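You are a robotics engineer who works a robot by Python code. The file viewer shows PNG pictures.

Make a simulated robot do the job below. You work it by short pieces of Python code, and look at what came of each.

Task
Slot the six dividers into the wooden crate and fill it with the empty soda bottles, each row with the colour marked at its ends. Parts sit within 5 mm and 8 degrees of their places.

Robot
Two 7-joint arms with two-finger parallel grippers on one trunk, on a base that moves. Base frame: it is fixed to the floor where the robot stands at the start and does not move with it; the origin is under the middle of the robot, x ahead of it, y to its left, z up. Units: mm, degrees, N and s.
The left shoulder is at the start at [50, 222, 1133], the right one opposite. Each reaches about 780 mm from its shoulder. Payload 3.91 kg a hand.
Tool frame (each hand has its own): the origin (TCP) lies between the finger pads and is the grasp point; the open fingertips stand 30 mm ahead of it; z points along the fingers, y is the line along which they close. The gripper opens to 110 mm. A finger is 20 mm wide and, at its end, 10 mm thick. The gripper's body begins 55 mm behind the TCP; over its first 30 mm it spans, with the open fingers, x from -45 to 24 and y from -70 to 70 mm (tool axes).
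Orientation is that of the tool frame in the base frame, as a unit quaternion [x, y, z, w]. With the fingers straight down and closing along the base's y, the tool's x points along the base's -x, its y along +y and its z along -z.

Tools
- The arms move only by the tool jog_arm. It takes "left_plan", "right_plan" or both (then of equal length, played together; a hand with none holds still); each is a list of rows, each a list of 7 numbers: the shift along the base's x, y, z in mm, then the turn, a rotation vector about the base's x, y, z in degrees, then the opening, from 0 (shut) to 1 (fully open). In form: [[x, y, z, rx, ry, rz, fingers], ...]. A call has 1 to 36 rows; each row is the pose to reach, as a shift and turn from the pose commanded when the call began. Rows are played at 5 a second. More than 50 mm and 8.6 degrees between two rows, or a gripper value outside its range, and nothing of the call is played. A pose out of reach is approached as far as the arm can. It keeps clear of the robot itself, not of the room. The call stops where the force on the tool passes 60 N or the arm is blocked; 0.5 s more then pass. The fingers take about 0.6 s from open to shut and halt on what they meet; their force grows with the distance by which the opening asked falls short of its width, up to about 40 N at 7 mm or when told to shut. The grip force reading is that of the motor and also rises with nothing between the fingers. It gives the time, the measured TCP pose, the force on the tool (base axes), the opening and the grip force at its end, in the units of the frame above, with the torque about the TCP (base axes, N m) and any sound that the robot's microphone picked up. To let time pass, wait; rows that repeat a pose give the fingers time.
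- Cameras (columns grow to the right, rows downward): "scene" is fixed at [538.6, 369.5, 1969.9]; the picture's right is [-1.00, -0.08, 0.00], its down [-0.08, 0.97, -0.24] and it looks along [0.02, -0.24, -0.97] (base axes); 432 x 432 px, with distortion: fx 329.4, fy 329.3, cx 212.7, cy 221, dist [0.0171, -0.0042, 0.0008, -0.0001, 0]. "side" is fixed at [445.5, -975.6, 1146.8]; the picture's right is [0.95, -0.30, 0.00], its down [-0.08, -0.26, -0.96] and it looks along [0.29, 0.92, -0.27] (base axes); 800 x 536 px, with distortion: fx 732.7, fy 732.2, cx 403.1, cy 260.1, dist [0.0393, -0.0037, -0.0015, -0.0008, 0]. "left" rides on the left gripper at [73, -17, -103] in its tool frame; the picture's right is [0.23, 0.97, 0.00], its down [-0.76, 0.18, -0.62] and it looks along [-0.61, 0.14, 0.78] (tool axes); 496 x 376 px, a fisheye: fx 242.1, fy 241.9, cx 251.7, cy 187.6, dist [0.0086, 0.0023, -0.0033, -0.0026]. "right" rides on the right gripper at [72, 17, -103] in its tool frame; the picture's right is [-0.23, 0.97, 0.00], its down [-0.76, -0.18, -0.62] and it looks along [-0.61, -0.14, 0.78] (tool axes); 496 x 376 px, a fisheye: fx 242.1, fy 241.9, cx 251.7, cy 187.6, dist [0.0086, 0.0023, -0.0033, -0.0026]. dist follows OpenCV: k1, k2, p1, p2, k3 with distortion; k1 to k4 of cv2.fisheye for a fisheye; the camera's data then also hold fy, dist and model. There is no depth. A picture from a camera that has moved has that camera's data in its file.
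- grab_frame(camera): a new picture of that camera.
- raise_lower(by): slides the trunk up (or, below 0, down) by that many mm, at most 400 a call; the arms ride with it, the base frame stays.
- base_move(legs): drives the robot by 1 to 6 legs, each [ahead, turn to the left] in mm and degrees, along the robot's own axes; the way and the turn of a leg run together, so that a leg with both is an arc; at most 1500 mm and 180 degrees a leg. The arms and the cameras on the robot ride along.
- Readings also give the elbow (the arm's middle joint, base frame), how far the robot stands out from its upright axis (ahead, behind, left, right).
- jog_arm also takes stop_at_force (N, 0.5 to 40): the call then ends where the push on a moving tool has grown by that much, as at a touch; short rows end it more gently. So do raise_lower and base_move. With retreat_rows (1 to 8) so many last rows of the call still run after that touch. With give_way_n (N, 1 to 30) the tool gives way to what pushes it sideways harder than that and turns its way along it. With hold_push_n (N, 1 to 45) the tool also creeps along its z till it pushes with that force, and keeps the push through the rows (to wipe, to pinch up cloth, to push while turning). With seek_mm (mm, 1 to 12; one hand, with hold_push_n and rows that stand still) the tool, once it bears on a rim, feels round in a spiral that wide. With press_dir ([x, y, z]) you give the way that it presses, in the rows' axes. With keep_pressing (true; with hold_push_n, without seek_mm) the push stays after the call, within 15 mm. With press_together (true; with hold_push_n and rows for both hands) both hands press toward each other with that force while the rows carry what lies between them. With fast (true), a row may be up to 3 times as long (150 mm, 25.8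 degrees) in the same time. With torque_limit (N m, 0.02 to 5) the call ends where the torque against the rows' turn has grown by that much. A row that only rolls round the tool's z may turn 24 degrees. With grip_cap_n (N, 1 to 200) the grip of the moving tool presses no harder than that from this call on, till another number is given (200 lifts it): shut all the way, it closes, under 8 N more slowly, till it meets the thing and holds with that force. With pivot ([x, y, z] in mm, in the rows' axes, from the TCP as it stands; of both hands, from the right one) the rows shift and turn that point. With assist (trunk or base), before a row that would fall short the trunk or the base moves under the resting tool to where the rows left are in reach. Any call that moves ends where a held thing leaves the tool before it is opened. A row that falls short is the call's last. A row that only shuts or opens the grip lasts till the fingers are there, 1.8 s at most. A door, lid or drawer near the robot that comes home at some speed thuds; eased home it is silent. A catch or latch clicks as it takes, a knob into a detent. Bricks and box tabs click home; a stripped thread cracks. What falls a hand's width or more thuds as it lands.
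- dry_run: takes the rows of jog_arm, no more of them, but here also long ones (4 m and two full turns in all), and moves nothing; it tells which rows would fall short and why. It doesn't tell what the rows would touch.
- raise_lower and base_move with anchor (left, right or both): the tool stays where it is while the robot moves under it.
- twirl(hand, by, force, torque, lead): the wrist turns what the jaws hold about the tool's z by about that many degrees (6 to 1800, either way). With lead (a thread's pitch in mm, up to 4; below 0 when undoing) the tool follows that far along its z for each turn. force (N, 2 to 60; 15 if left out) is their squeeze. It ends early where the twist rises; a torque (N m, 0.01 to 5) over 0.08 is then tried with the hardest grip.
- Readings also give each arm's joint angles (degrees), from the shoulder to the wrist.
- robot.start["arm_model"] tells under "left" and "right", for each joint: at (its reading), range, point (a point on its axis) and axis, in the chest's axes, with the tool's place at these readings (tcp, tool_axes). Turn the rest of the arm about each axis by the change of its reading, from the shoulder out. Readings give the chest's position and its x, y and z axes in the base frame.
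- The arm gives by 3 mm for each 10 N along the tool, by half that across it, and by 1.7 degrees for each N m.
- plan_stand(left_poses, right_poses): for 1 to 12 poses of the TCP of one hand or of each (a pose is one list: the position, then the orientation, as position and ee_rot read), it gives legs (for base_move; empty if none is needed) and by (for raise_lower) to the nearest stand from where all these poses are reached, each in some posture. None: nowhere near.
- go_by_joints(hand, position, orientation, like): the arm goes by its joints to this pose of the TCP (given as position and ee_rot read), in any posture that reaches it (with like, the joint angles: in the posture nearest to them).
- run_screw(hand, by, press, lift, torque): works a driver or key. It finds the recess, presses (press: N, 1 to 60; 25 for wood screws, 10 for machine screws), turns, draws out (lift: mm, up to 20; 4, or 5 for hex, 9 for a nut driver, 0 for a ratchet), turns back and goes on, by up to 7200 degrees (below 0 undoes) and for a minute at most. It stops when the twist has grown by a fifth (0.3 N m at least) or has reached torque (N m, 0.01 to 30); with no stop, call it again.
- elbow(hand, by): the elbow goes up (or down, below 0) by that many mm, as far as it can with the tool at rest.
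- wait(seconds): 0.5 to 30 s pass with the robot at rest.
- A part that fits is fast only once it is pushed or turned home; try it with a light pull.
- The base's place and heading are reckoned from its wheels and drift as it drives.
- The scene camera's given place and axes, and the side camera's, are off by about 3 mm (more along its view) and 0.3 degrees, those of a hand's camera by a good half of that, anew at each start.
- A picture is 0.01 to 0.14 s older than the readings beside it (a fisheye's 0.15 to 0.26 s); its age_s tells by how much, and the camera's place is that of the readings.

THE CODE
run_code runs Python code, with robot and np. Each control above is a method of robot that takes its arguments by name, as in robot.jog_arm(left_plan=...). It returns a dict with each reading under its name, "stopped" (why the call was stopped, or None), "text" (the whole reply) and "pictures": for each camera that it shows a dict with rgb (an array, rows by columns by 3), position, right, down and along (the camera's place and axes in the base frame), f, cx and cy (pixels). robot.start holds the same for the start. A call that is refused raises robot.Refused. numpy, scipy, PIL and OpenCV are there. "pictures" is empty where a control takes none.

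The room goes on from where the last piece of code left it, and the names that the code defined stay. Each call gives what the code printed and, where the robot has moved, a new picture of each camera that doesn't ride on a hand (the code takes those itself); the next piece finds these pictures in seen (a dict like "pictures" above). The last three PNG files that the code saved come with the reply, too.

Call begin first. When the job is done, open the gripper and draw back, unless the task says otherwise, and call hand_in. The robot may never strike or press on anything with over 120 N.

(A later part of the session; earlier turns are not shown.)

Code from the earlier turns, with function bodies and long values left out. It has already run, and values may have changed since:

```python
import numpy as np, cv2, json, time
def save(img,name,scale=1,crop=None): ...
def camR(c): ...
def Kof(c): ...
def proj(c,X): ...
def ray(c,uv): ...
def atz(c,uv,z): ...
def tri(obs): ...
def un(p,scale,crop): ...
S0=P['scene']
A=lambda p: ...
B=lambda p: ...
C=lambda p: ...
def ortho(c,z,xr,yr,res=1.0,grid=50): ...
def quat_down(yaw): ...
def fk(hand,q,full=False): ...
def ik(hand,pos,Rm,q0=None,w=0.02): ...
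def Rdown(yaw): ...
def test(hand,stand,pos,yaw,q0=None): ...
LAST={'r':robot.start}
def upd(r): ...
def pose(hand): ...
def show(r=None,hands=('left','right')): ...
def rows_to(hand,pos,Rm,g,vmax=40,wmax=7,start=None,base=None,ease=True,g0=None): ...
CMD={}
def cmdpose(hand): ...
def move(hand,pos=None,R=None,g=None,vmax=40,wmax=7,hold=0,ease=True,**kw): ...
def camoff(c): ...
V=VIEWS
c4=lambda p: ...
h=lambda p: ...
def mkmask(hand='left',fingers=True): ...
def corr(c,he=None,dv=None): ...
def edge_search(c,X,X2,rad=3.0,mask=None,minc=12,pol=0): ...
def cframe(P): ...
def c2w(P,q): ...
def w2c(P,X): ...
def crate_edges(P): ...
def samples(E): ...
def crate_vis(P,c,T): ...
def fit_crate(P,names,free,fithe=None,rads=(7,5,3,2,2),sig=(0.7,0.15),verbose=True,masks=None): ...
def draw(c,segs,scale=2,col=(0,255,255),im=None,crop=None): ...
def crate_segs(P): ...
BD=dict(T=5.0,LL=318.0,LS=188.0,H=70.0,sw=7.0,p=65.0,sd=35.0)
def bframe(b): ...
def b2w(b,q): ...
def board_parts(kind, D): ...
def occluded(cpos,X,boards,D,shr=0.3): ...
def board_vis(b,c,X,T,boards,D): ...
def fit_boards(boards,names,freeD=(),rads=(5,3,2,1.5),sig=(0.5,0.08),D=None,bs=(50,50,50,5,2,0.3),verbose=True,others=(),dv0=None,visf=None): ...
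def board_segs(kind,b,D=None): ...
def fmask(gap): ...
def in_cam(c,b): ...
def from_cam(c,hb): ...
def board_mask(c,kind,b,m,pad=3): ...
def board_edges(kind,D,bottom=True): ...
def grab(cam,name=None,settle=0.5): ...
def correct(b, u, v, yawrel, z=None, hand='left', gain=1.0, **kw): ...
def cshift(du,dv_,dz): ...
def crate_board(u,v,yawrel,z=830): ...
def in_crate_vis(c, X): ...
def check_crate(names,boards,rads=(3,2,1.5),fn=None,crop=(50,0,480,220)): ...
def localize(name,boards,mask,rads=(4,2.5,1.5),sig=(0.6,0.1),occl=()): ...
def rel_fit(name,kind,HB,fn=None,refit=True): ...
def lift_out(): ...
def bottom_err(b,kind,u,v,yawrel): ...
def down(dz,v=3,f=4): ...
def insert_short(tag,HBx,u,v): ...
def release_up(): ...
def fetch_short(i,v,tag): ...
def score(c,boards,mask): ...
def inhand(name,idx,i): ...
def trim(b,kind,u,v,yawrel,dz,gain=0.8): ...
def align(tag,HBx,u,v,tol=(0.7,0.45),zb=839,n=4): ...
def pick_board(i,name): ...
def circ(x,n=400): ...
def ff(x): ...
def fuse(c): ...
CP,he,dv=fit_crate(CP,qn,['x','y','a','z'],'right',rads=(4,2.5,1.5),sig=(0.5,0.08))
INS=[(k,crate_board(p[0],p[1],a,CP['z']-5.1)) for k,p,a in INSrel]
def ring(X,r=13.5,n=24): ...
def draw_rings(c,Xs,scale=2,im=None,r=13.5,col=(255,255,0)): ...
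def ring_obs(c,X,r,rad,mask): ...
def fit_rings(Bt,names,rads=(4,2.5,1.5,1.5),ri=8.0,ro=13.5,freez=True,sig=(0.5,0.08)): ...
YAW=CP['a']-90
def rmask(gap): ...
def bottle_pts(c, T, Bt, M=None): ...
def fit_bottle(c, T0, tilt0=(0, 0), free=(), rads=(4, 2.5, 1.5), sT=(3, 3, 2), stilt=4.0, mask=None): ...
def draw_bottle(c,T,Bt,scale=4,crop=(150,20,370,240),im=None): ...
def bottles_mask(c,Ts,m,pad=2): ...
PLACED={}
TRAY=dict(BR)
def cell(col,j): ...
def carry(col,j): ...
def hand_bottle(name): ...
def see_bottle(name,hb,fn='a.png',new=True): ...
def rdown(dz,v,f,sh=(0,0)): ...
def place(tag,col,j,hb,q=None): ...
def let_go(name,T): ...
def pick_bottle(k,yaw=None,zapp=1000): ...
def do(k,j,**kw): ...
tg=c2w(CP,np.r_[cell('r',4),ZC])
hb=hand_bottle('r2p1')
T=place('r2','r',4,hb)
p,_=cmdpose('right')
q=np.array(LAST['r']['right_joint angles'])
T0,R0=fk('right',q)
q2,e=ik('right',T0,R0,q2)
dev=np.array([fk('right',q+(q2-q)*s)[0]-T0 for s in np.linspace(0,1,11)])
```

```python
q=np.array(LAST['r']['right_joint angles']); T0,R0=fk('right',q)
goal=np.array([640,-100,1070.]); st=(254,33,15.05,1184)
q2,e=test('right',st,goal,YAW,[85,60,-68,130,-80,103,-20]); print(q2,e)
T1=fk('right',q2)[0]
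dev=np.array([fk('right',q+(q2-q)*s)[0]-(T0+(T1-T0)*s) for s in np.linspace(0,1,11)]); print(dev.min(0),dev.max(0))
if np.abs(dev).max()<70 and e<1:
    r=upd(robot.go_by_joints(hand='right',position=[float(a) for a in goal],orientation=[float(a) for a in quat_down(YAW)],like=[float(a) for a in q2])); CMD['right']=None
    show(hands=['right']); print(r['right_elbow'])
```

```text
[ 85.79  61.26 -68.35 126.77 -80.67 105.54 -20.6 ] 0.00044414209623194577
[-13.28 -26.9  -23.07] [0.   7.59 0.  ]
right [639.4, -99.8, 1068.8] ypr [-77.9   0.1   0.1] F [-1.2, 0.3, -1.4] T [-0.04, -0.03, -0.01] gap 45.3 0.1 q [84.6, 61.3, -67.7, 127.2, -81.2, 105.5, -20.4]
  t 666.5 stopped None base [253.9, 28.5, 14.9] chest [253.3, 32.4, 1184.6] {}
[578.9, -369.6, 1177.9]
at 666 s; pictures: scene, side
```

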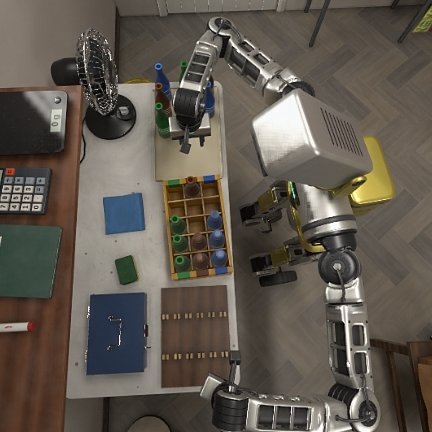

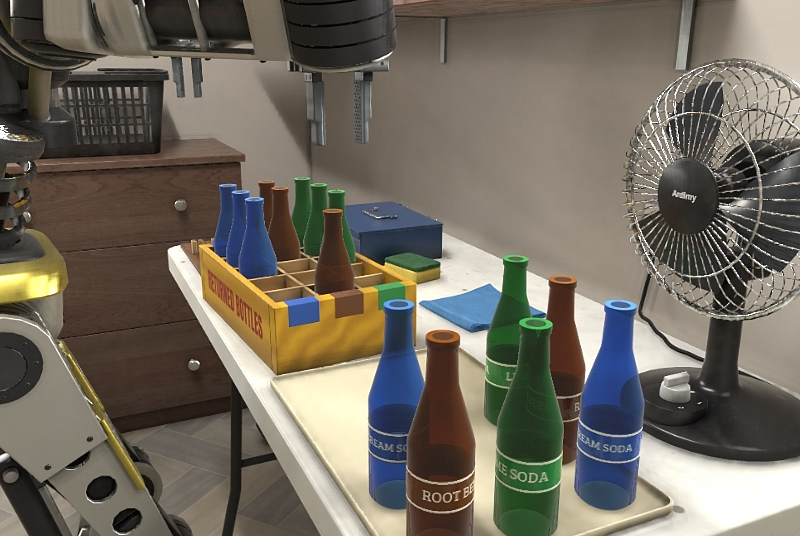

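```python
def seg_clear(a,b):
    a=np.array(a[:2]);b=np.array(b[:2]); d=[1e9]
    for X in TRAY.values():
        t=np.clip((X[:2]-a)@(b-a)/((b-a)@(b-a)),0,1); d.append(np.linalg.norm(a+t*(b-a)-X[:2]))
    return min(d)
def do(k,j):
    hb=pick_bottle(k); LAST['hb']=hb; print('q',LAST['r']['right_joint angles'])
    assert hb[2][1]>=8,'poor base fit'
    p,_=cmdpose('right'); via=np.array([735,-190,p[2]]); cl=seg_clear(p,via); print('clear',cl); assert cl>72
    move('right',via,vmax=25); assert CMD['right'] is not None
    print('q',LAST['r']['right_joint angles']); assert LAST['r']['right_joint angles'][0]>30,'flipped'
    carry(k[0],j); T=place(k,k[0],j,hb)
    if T is False: raise RuntimeError('not placed '+k)
    let_go(k,T-[0,0,0.7])
do('g4',3); do('r4',2)
```

```text
g4 top in tool [ 1.55 -0.37 -6.22] [17, 13, 5]
gap 27.1 F [0.2, 1.0, -2.7]
g4p1 tilt [ 0.4  -0.19] [16, 14, 6] top in tool [-0.5   0.4  -5.34]
q [73.0, 74.9, -77.0, 89.3, -94.3, 86.5, -72.9]
clear 82.61505536011761
q [71.6, 70.7, -76.4, 107.6, -96.9, 88.2, -50.6]
g4a0 113 dv [-0.06  0.42  0.29  0.03  0.05  0.  ] base [ 65.39 -67.2  843.1 ] top-base [-0.2   0.23]
g4a1 109 dv [ 0.23  0.09 -0.07  0.01 -0.02  0.03] base [ 66.03 -65.99 839.68] top-base [-0.35  0.26]
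!! right stopped: stopped in row 7 (right hand): the force on the tool changed by as much as was asked; the commanded pose now lies on the row's line, as far along as the tool got at [694.6  51.3 931.4] aim [693.26  51.9  920.82] F [-0.5, 0.6, -2.4]
right [694.6, 51.3, 931.4] ypr [-77.9   0.1   0.1] F [-0.5, 0.6, -2.4] T [0.01, -0.02, 0.03] gap 27.1 28.0 q [85.7, 30.9, -96.6, 100.7, -95.4, 82.0, -16.6]
  t 695.0 stopped stopped in row 7 (right hand): the force on the tool changed by as much as was asked; the commanded pose now lies on the row's line, as far along as the tool got base [253.9, 28.5, 14.9] chest [255.0, 33.7, 1185.6] {}
g4e 107 dv [-0.27  0.5   0.09  0.01  0.03 -0.01] base [ 66.23 -65.82 753.25] top-base [-0.2   0.27]
r4 top in tool [-1.43 -0.89 -7.1 ] [17, 13, 4]
gap 26.7 F [0.6, 0.3, -2.9]
r4p1 tilt [ 0.38 -0.25] [14, 13, 6] top in tool [ 0.09  0.16 -7.51]
q [83.8, 78.0, -91.5, 77.1, -89.8, 82.5, -87.8]
clear 81.01886808333066
q [86.9, 70.5, -95.5, 108.0, -93.8, 82.6, -49.0]
r4a0 35 dv [-0.34  0.06 -0.27  0.01  0.06  0.04] base [ -0.81  -0.97 840.73] top-base [-0.36  0.53]
r4a1 35 dv [-0.09 -0.43 -0.5  -0.04  0.02  0.06] base [  0.29  -1.01 839.62] top-base [-0.32  0.44]
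!! right stopped: stopped in row 8 (right hand): the force on the tool changed by as much as was asked; the commanded pose now lies on the row's line, as far along as the tool got at [616.7 100.5 930.7] aim [617.81 100.62 920.88] F [-0.7, -0.1, -2.8]
right [616.7, 100.5, 930.7] ypr [-77.9  -0.3   0.1] F [-0.7, -0.1, -2.8] T [0.0, 0.01, -0.01] gap 26.7 27.2 q [89.4, 20.8, -101.6, 107.8, -94.1, 79.2, 0.6]
  t 730.0 stopped stopped in row 8 (right hand): the force on the tool changed by as much as was asked; the commanded pose now lies on the row's line, as far along as the tool got base [253.9, 28.5, 14.9] chest [254.5, 33.0, 1184.8] {}
r4e 14 dv [-0.38 -0.44  0.15 -0.04  0.04  0.03] base [  0.63  -1.37 752.27] top-base [-0.23  0.43]
at 734 s; pictures: scene, side, b.png, a.png
```

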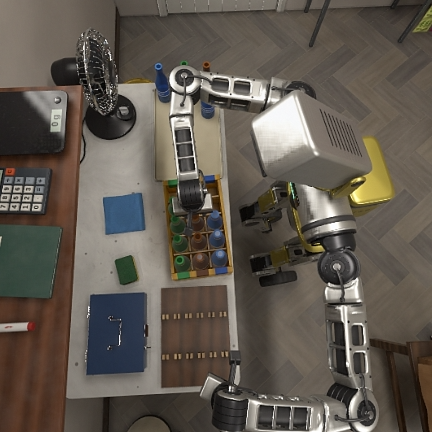

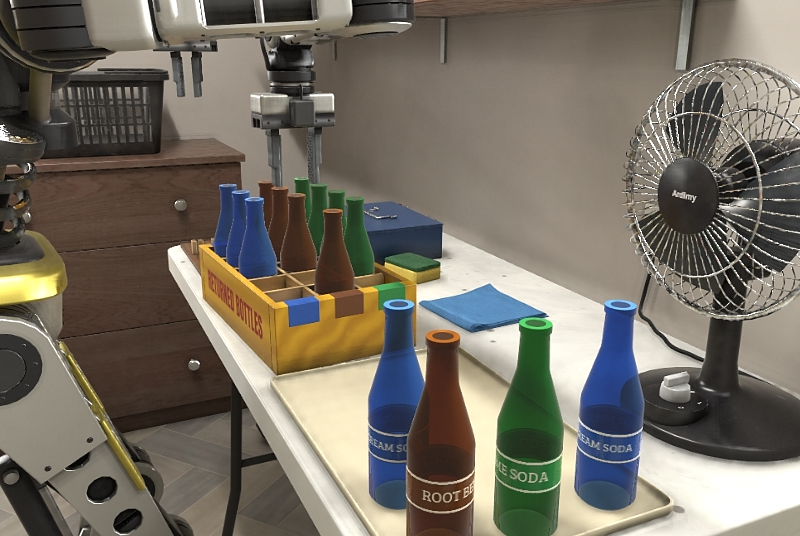

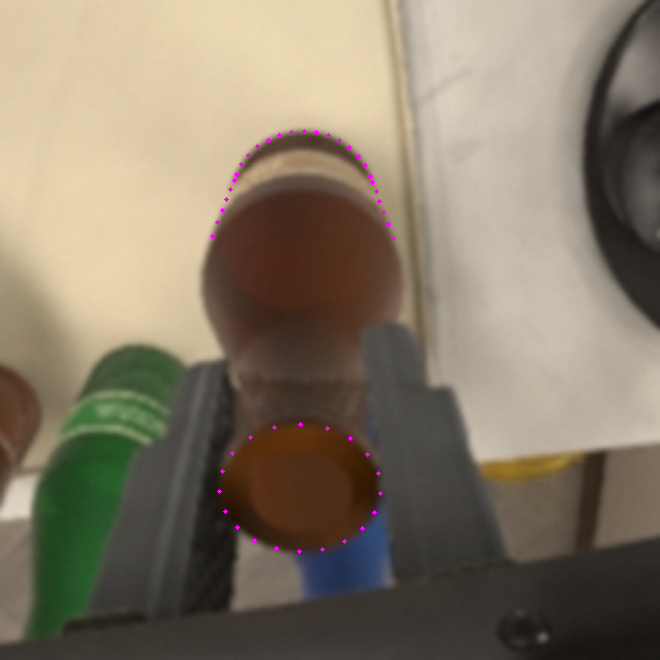

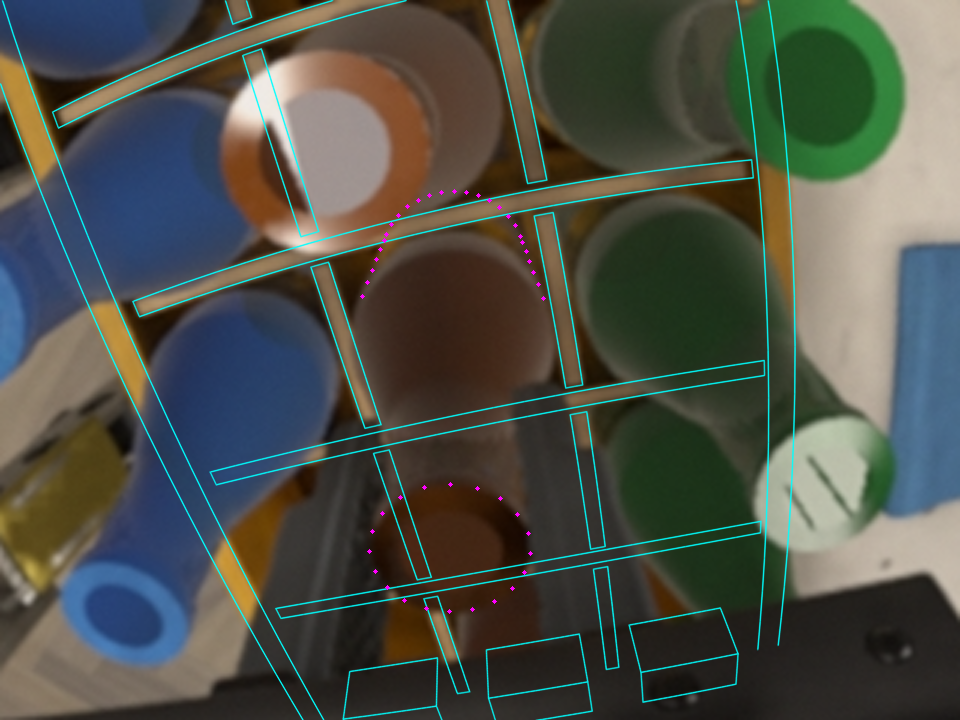

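```python
def via_out():
    p,_=cmdpose('right'); move('right',(p[0],p[1],1000)); move('right',(735,-220,1000))
via_out(); do('b1',3)
via_out(); do('r0',3)
```

```text
b1 top in tool [ 0.26 -1.47 -6.42] [17, 14, 6]
gap 26.5 F [0.0, -1.4, -3.2]
b1p1 tilt [-0.29 -0.62] [14, 14, 4] top in tool [ 0.   -0.36 -6.89]
q [95.3, 112.6, -101.6, 114.9, -94.7, 85.1, -84.2]
clear 81.75719341987094
q [94.4, 70.3, -103.5, 107.6, -91.3, 80.8, -49.7]
b1a0 82 dv [-0.32  0.01 -0.11 -0.02  0.02  0.02] base [-63.65 -67.11 842.37] top-base [0.29 0.64]
b1a1 80 dv [-0.66  0.42  0.22  0.02  0.05  0.03] base [-64.21 -66.23 838.89] top-base [0.38 0.46]
!! right stopped: stopped in row 7 (right hand): the force on the tool changed by as much as was asked; the commanded pose now lies on the row's line, as far along as the tool got at [567.5  22.  932.7] aim [565.7   24.59 921.61] F [-0.1, -0.7, -3.3]
right [567.5, 22.0, 932.7] ypr [-78.    0.   -0.3] F [-0.1, -0.7, -3.3] T [-0.03, 0.0, -0.01] gap 26.4 28.1 q [97.5, 32.2, -111.1, 128.8, -95.6, 72.7, 9.3]
  t 767.8 stopped stopped in row 7 (right hand): the force on the tool changed by as much as was asked; the commanded pose now lies on the row's line, as far along as the tool got base [253.9, 28.5, 14.9] chest [254.6, 32.4, 1182.6] {}
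b1e 75 dv [-0.43  1.   -0.61  0.06  0.01 -0.03] base [-64.35 -66.6  753.41] top-base [0.13 0.4 ]
r0 top in tool [-1.58 -0.1  -9.28] [17, 13, 5]
gap 27.4 F [-0.1, 0.3, -2.7]
r0p1 tilt [ 0.27 -0.25] [15, 13, 5] top in tool [-1.87 -0.5  -9.37]
q [110.4, 113.6, -110.3, 98.1, -98.0, 89.8, -101.0]
clear 75.65257512316401
q [104.2, 69.0, -116.6, 108.4, -89.1, 75.8, -49.0]
r0a0 48 dv [ 0.26 -0.32 -0.06 -0.06 -0.06  0.  ] base [ -0.14 -66.98 842.64] top-base [-0.47  0.51]
!! right stopped: stopped in row 8 (right hand): the force on the tool changed by as much as was asked; the commanded pose now lies on the row's line, as far along as the tool got at [628.7  39.7 929.5] aim [630.22  37.58 920.86] F [1.2, -0.2, -2.7]
right [628.7, 39.7, 929.5] ypr [-77.8   0.1  -0.1] F [1.2, -0.2, -2.7] T [0.0, 0.03, -0.05] gap 27.4 27.2 q [103.1, 28.8, -118.1, 115.5, -88.4, 65.5, -3.5]
  t 803.3 stopped stopped in row 8 (right hand): the force on the tool changed by as much as was asked; the commanded pose now lies on the row's line, as far along as the tool got base [253.9, 28.5, 14.9] chest [255.4, 34.1, 1185.8] {}
r0e 36 dv [ 0.39 -0.02 -0.68  0.03 -0.05  0.03] base [  0.44 -65.9  752.92] top-base [-0.57  0.28]
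at 807 s; pictures: scene, side, b.png, a.png
```

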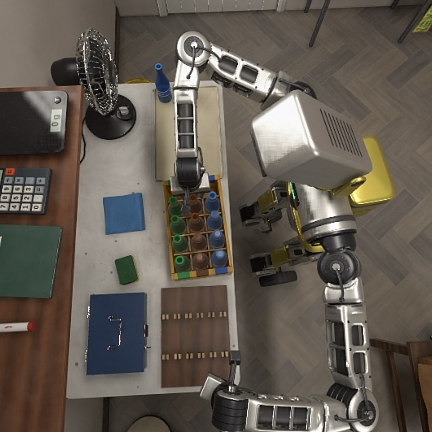

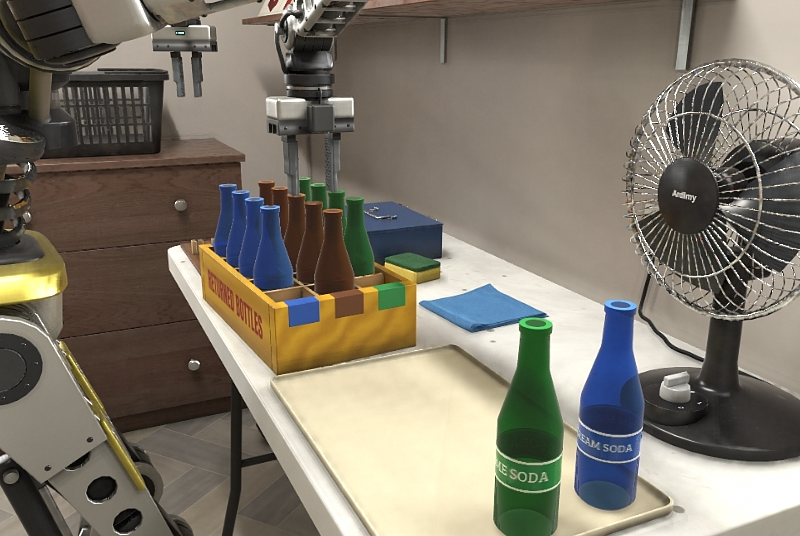

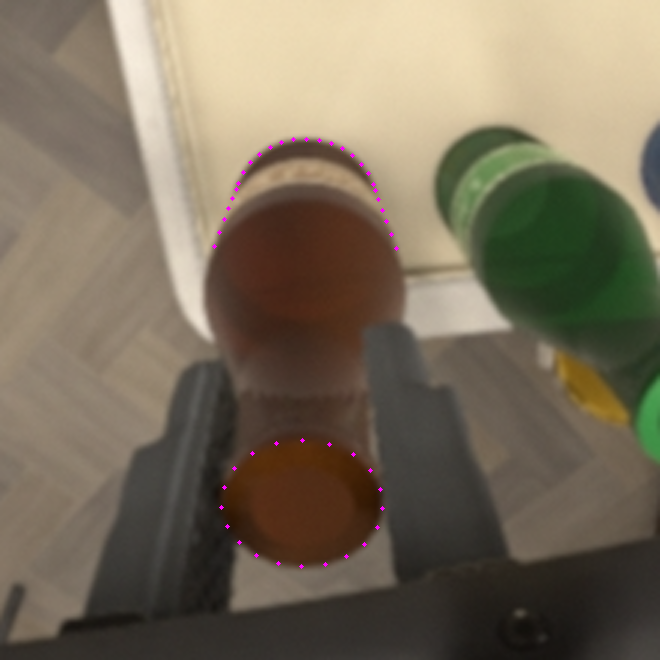

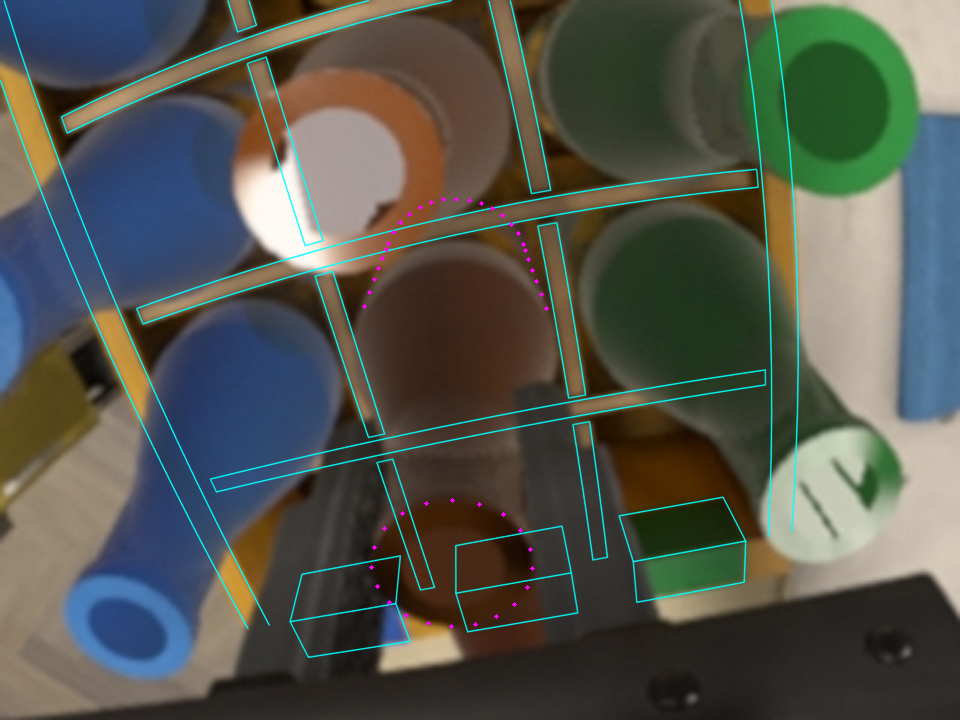

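```python
via_out(); do('g3',4)
via_out(); do('b3',4)
```

```text
g3 top in tool [ 0.38 -0.56 -9.09] [17, 13, 6]
gap 27.8 F [-0.3, 0.9, -3.2]
g3p1 tilt [-0.06 -0.64] [15, 13, 6] top in tool [  1.26  -0.08 -10.18]
q [109.4, 96.6, -115.5, 81.6, -91.1, 83.4, -101.5]
clear 91.21312188241797
q [104.9, 69.0, -117.0, 107.9, -88.9, 75.8, -49.5]
g3a0 30 dv [ 0.36 -0.04 -0.23  0.   -0.06  0.06] base [  64.19 -130.8   844.33] top-base [-0.09  0.59]
g3a1 31 dv [-0.15  0.27  0.09  0.05  0.02  0.  ] base [  65.57 -131.05  841.21] top-base [0.23 0.4 ]
!! right stopped: stopped in row 6 (right hand): the force on the tool changed by as much as was asked; the commanded pose now lies on the row's line, as far along as the tool got at [708.3 -12.7 928.1] aim [707.77 -11.17 919.29] F [0.1, -0.3, -3.2]
right [708.3, -12.7, 928.1] ypr [-77.9   0.1   0.2] F [0.1, -0.3, -3.2] T [0.02, 0.0, 0.01] gap 27.2 27.6 q [101.3, 38.7, -117.1, 105.8, -86.7, 68.4, -22.7]
  t 840.3 stopped stopped in row 6 (right hand): the force on the tool changed by as much as was asked; the commanded pose now lies on the row's line, as far along as the tool got base [253.9, 28.5, 14.9] chest [255.0, 32.6, 1183.8] {}
g3e 17 dv [-0.15  0.54 -0.04  0.04  0.03 -0.05] base [  65.41 -130.3   752.9 ] top-base [0.09 0.35]
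b3 top in tool [-1.36 -0.86 -7.2 ] [16, 15, 5]
gap 26.8 F [-0.1, 0.4, -3.8]
b3p1 tilt [ 0.49 -0.58] [17, 14, 6] top in tool [-0.62 -0.51 -7.82]
q [103.3, 74.9, -119.3, 58.1, -78.3, 77.8, -106.0]
clear 1000000000.0
q [107.2, 68.6, -119.6, 108.4, -88.5, 75.3, -49.0]
b3a0 40 dv [ 0.39  0.02 -0.16 -0.02 -0.06  0.01] base [ -63.96 -130.77  842.64] top-base [-0.64  0.63]
!! right stopped: stopped in row 7 (right hand): the force on the tool changed by as much as was asked; the commanded pose now lies on the row's line, as far along as the tool got at [579.3 -37.3 930.6] aim [580.06 -38.78 920.86] F [1.1, -0.5, -3.0]
right [579.3, -37.3, 930.6] ypr [-77.9  -0.2   0.1] F [1.1, -0.5, -3.0] T [0.02, 0.05, -0.01] gap 26.8 28.2 q [106.0, 43.4, -123.0, 134.6, -97.2, 66.6, 2.3]
  t 875.4 stopped stopped in row 7 (right hand): the force on the tool changed by as much as was asked; the commanded pose now lies on the row's line, as far along as the tool got base [253.9, 28.5, 14.9] chest [255.2, 33.0, 1187.0] {}
b3e 28 dv [ 0.12  0.12 -0.11  0.01 -0.01  0.04] base [ -64.57 -130.49  752.65] top-base [-0.3  0.6]
at 879 s; pictures: scene, side, b.png, a.png
```

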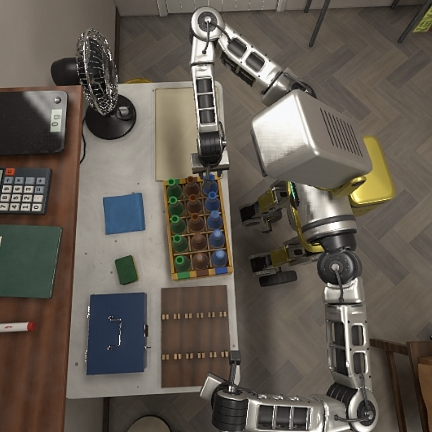

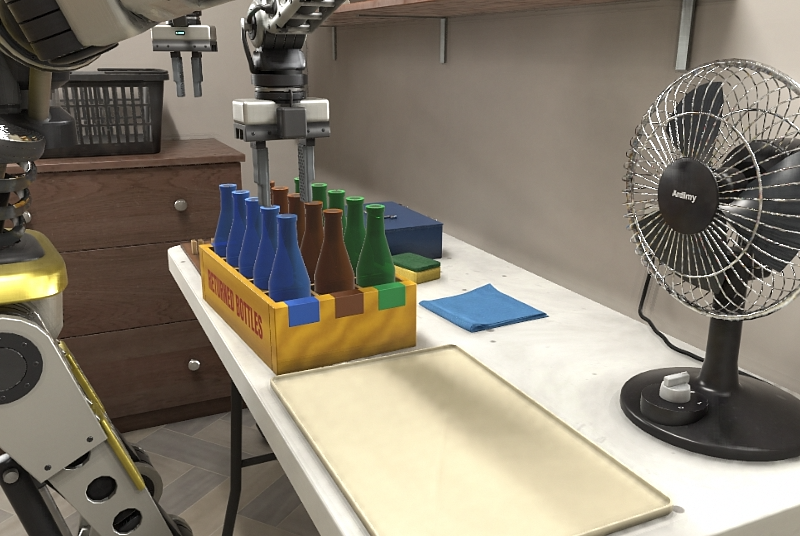

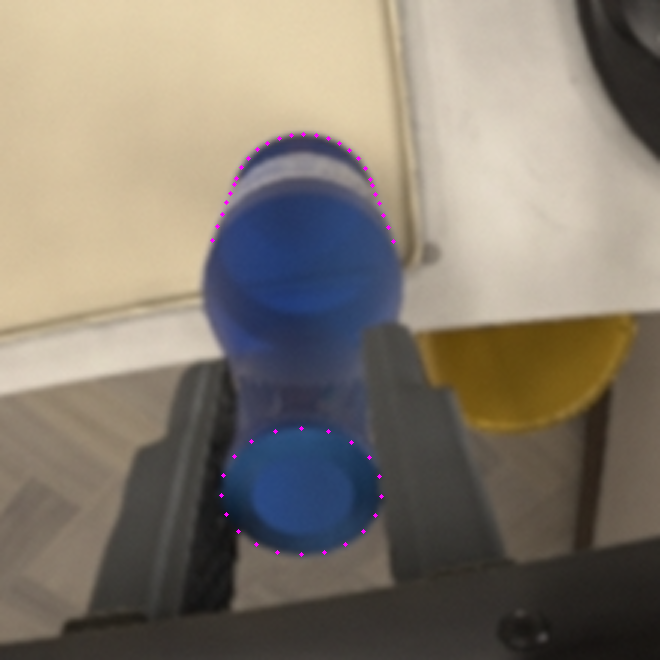

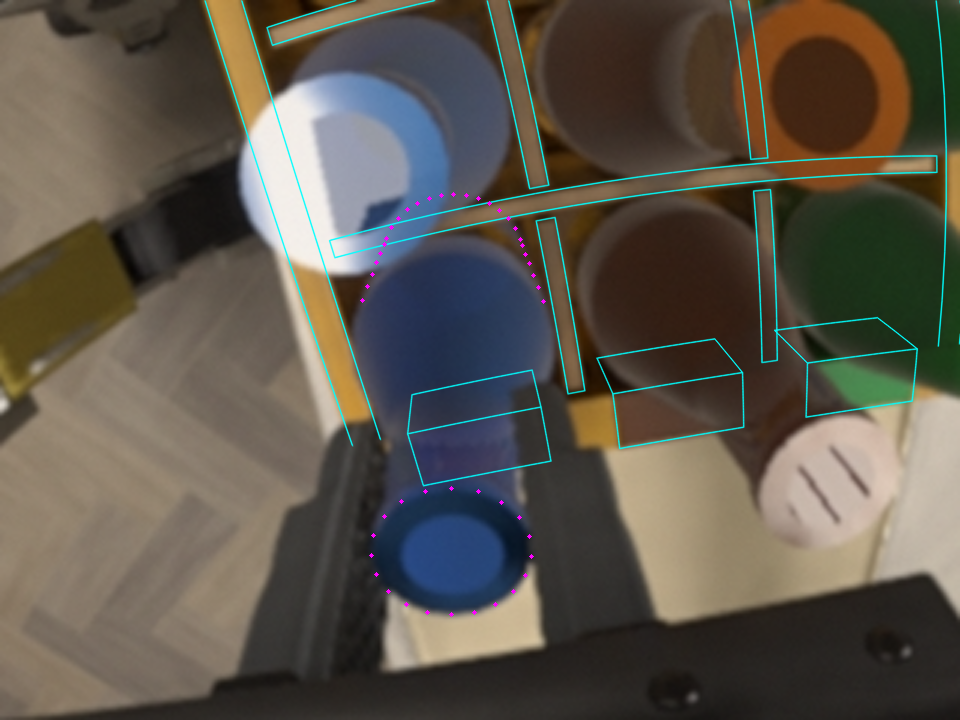

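```python
p,_=cmdpose('right'); move('right',(p[0],p[1],1030),g=1.0,hold=2)
fn=[]
for n,(u,v,z,yaw) in {'f0':(10,-60,1040,CP['a']),'f1':(20,70,1040,CP['a']-10),'f2':(0,80,1035,YAW),'f3':(0,-110,1040,YAW)}.items():
    move('right',c2w(CP,(u,v,z)),yaw); grab('right',n,1.0); fn.append(n)
XF,ri,ro,dvf,obs=fit_rings({k:np.r_[T[:2],937.3] for k,T in PLACED.items()},fn,rads=(3,2,1.5))
for k,X in sorted(XF.items(),key=lambda kv:(kv[0][0],w2c(CP,kv[1])[1])):
    q=w2c(CP,X); nom=np.round(q[:2]/65)*65; print(k,'cell',nom,'off',q[:2]-nom,'z',round(X[2],1),sum(o[5].sum() for o in obs if o[1]==k))
c=corr(V['f0'],None,dvf['f0']); save(draw_rings(c,XF.values(),im=draw(c,crate_segs(CP)+sum([[(b2w(b,a),b2w(b,e)) for a,e,n_,t in board_edges(k_,BD) if t[0] in('top','tend')] for k_,b in INS],[]),3),scale=3)[:720],'a.png')
save(V['f2']['rgb'],'b.png',3,(60,0,440,240))
```

```text
b3 cell [ -65. -130.] off [0.86 0.54] z 938.7 64
b1 cell [-65. -65.] off [ 0.96 -1.39] z 938.7 105
b2 cell [-65.  -0.] off [ 0.73 -1.53] z 938.7 125
b4 cell [-65.  65.] off [ 1.06 -2.35] z 938.7 91
b0 cell [-65. 130.] off [ 1.04 -1.76] z 938.7 57
g3 cell [  65. -130.] off [ 0.81 -0.33] z 938.7 51
g4 cell [ 65. -65.] off [ 1.13 -0.88] z 938.7 64
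g1 cell [65. -0.] off [ 0.84 -1.69] z 938.7 86
g0 cell [65. 65.] off [-0.26 -1.67] z 938.7 38
g2 cell [ 65. 130.] off [-0.69  1.96] z 938.7 44
r2 cell [   0. -130.] off [1.67 0.68] z 938.7 66
r0 cell [  0. -65.] off [ 0.57 -0.76] z 938.7 100
r4 cell [ 0. -0.] off [ 0.6  -1.06] z 938.7 96
r3 cell [-0. 65.] off [-0.27 -0.03] z 938.7 98
r1 cell [  0. 130.] off [0.96 0.42] z 938.7 72
at 894 s; pictures: scene, side, a.png, b.png
```

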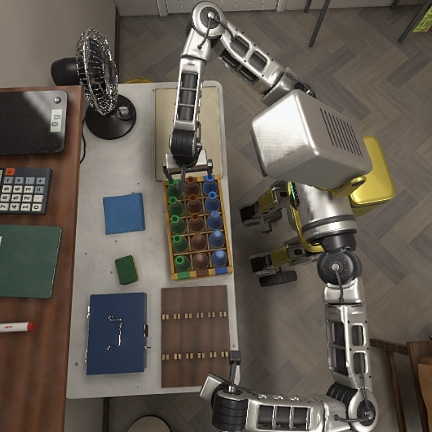

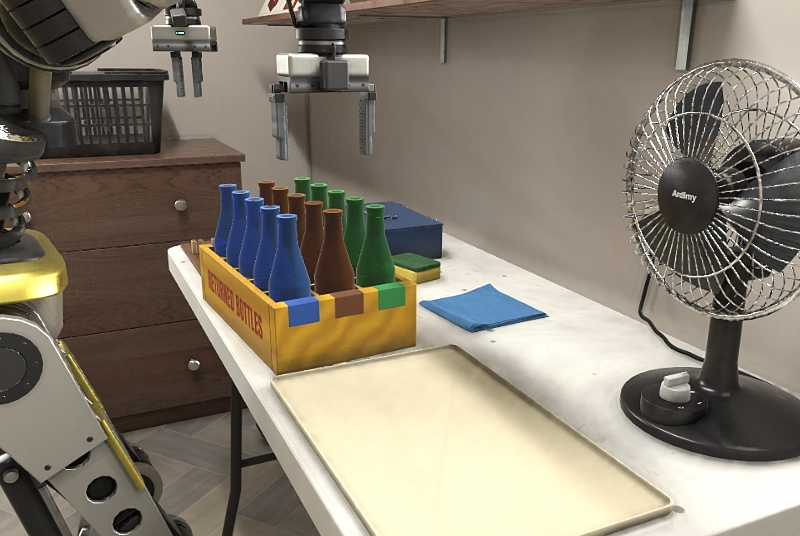

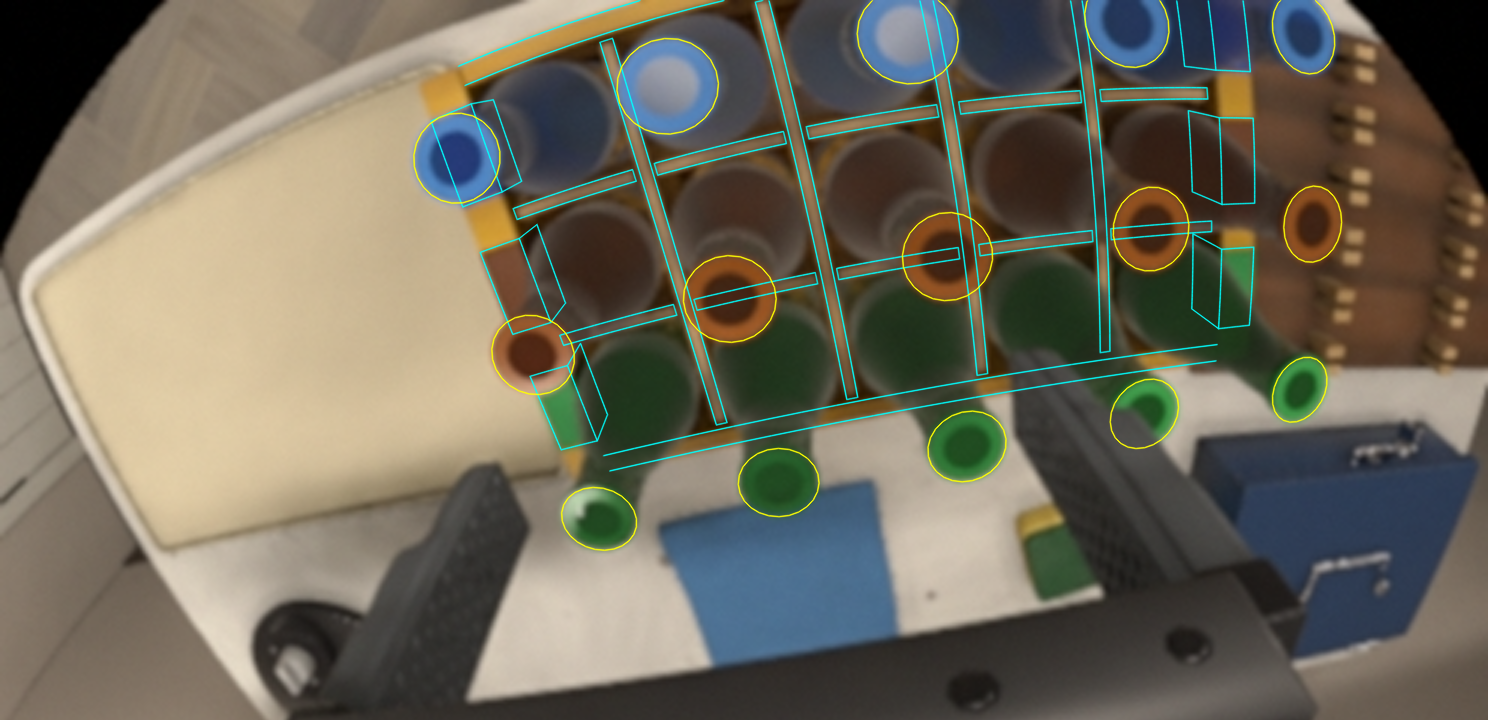

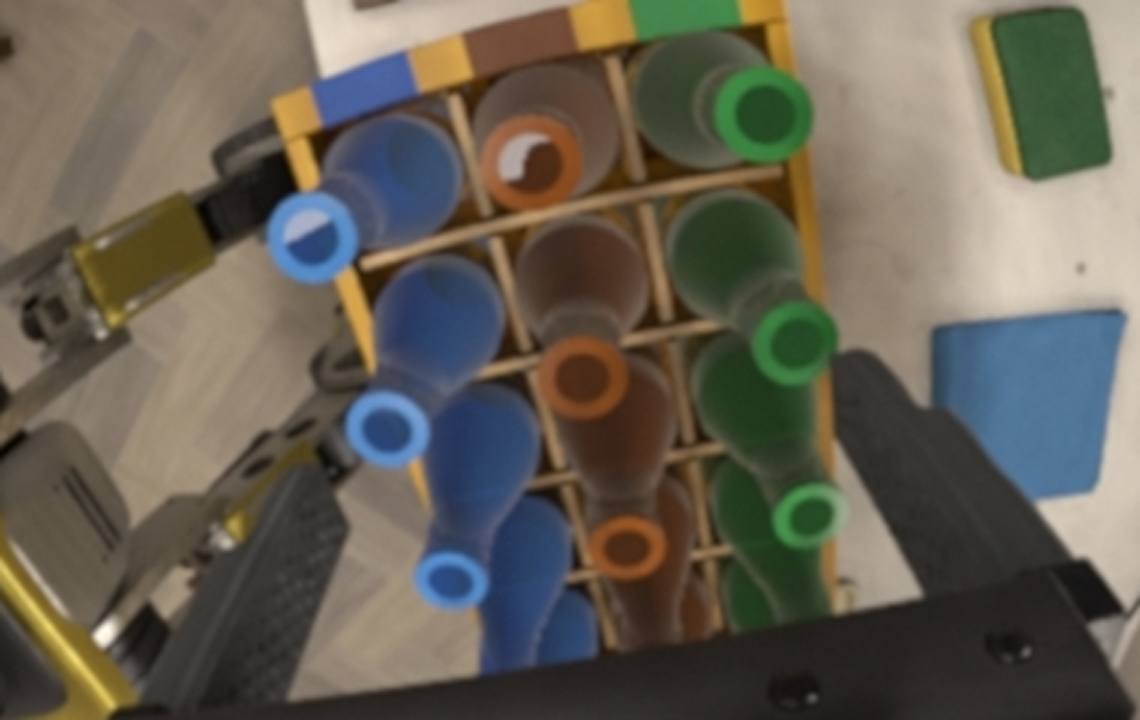

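```python
move('right',(640,-170,1100),YAW,g=1.0)
move('left',(540,440,1090),60,g=1.0,hold=2)
r=upd(robot.base_move(legs=[[-130,0]])); CMD.clear(); upd(robot.wait(seconds=3)); show()
s1=robot.grab_frame(camera='scene')['pictures']['scene']['rgb']; d1=robot.grab_frame(camera='side')['pictures']['side']['rgb']
save(np.concatenate([S0['rgb'][10:420,0:260],s1[10:420,0:260]],1),'a.png',2.5)
save(d1,'b.png',3,(160,150,500,400))
```

```text
left [419.8, 407.0, 1092.2] ypr [59.7 -0.  -0.2] F [-0.7, -0.3, 0.0] T [-0.03, -0.02, 0.0] gap 109.5 0.0 q [80.2, 67.8, -58.7, 112.4, -84.9, 111.8, -90.6]
right [517.4, -202.4, 1100.0] ypr [-78.1  -0.1  -0.3] F [-0.3, -0.9, -0.4] T [0.0, 0.03, 0.0] gap 110.0 0.0 q [136.4, 74.0, -117.8, 126.5, -70.2, 97.0, -36.3]
  t 901.1 stopped None base [130.9, -1.2, 15.0] chest [133.1, 0.6, 1184.8] {}
at 901 s; pictures: scene, side, a.png, b.png
```

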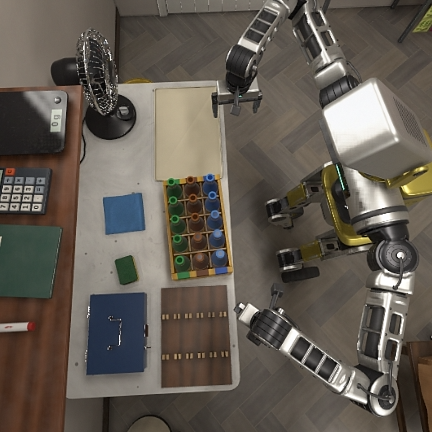

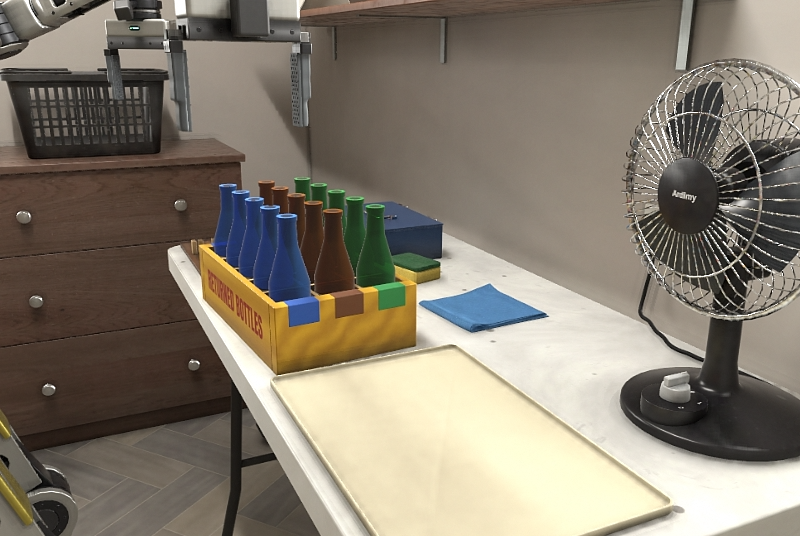

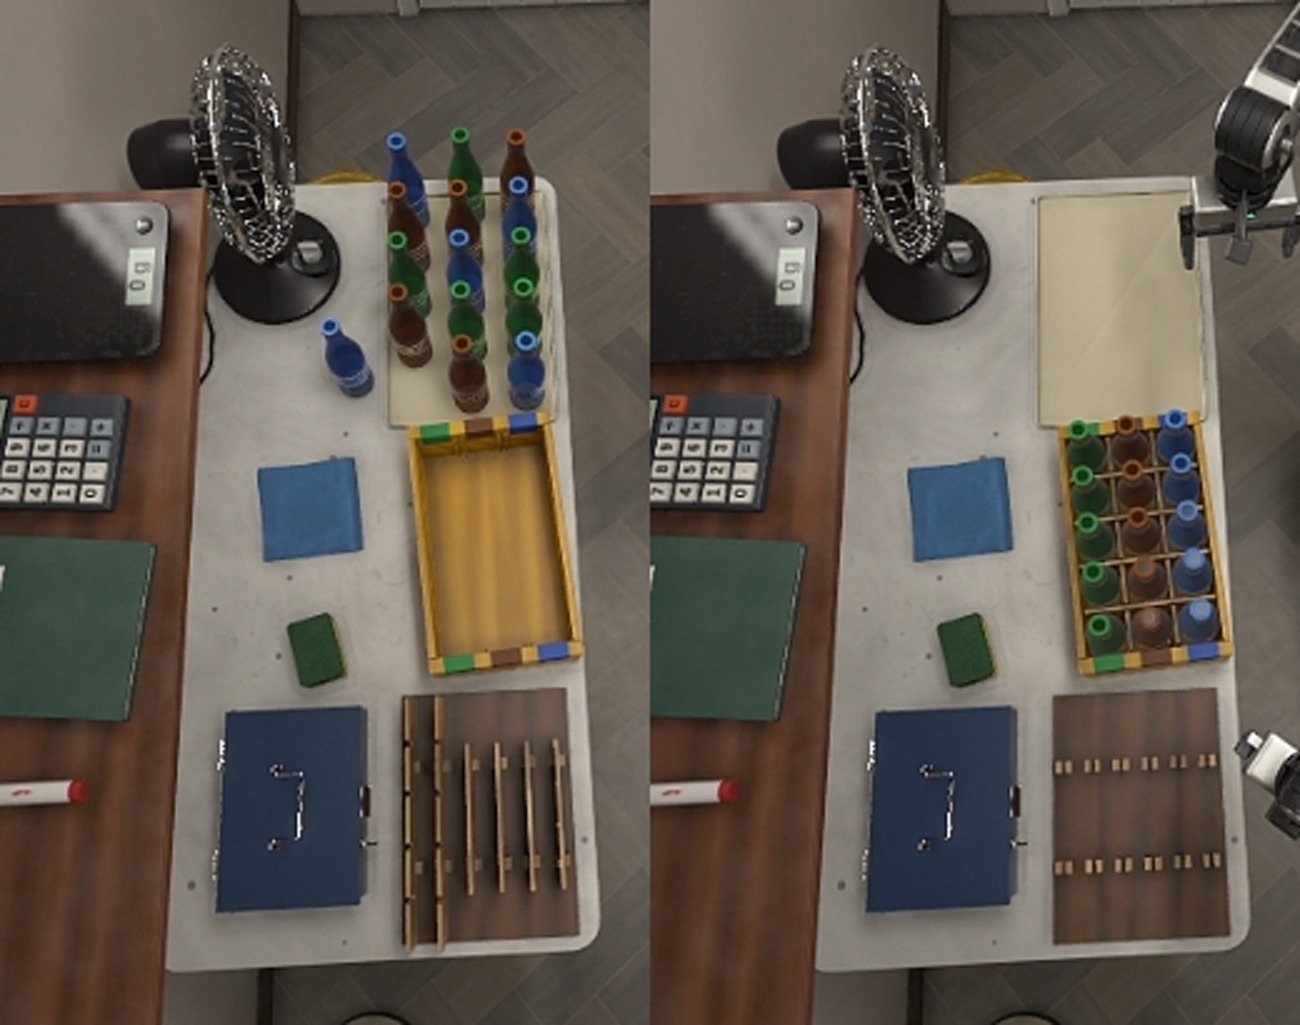

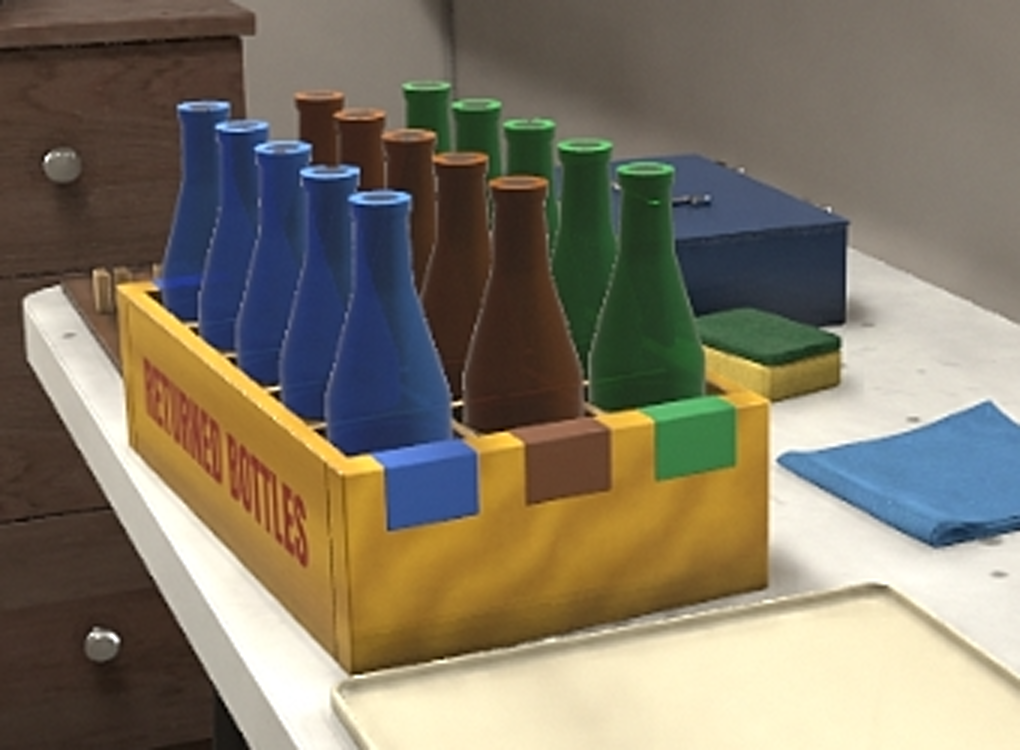

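Request:
hand_in()

```text
Handed in.
```

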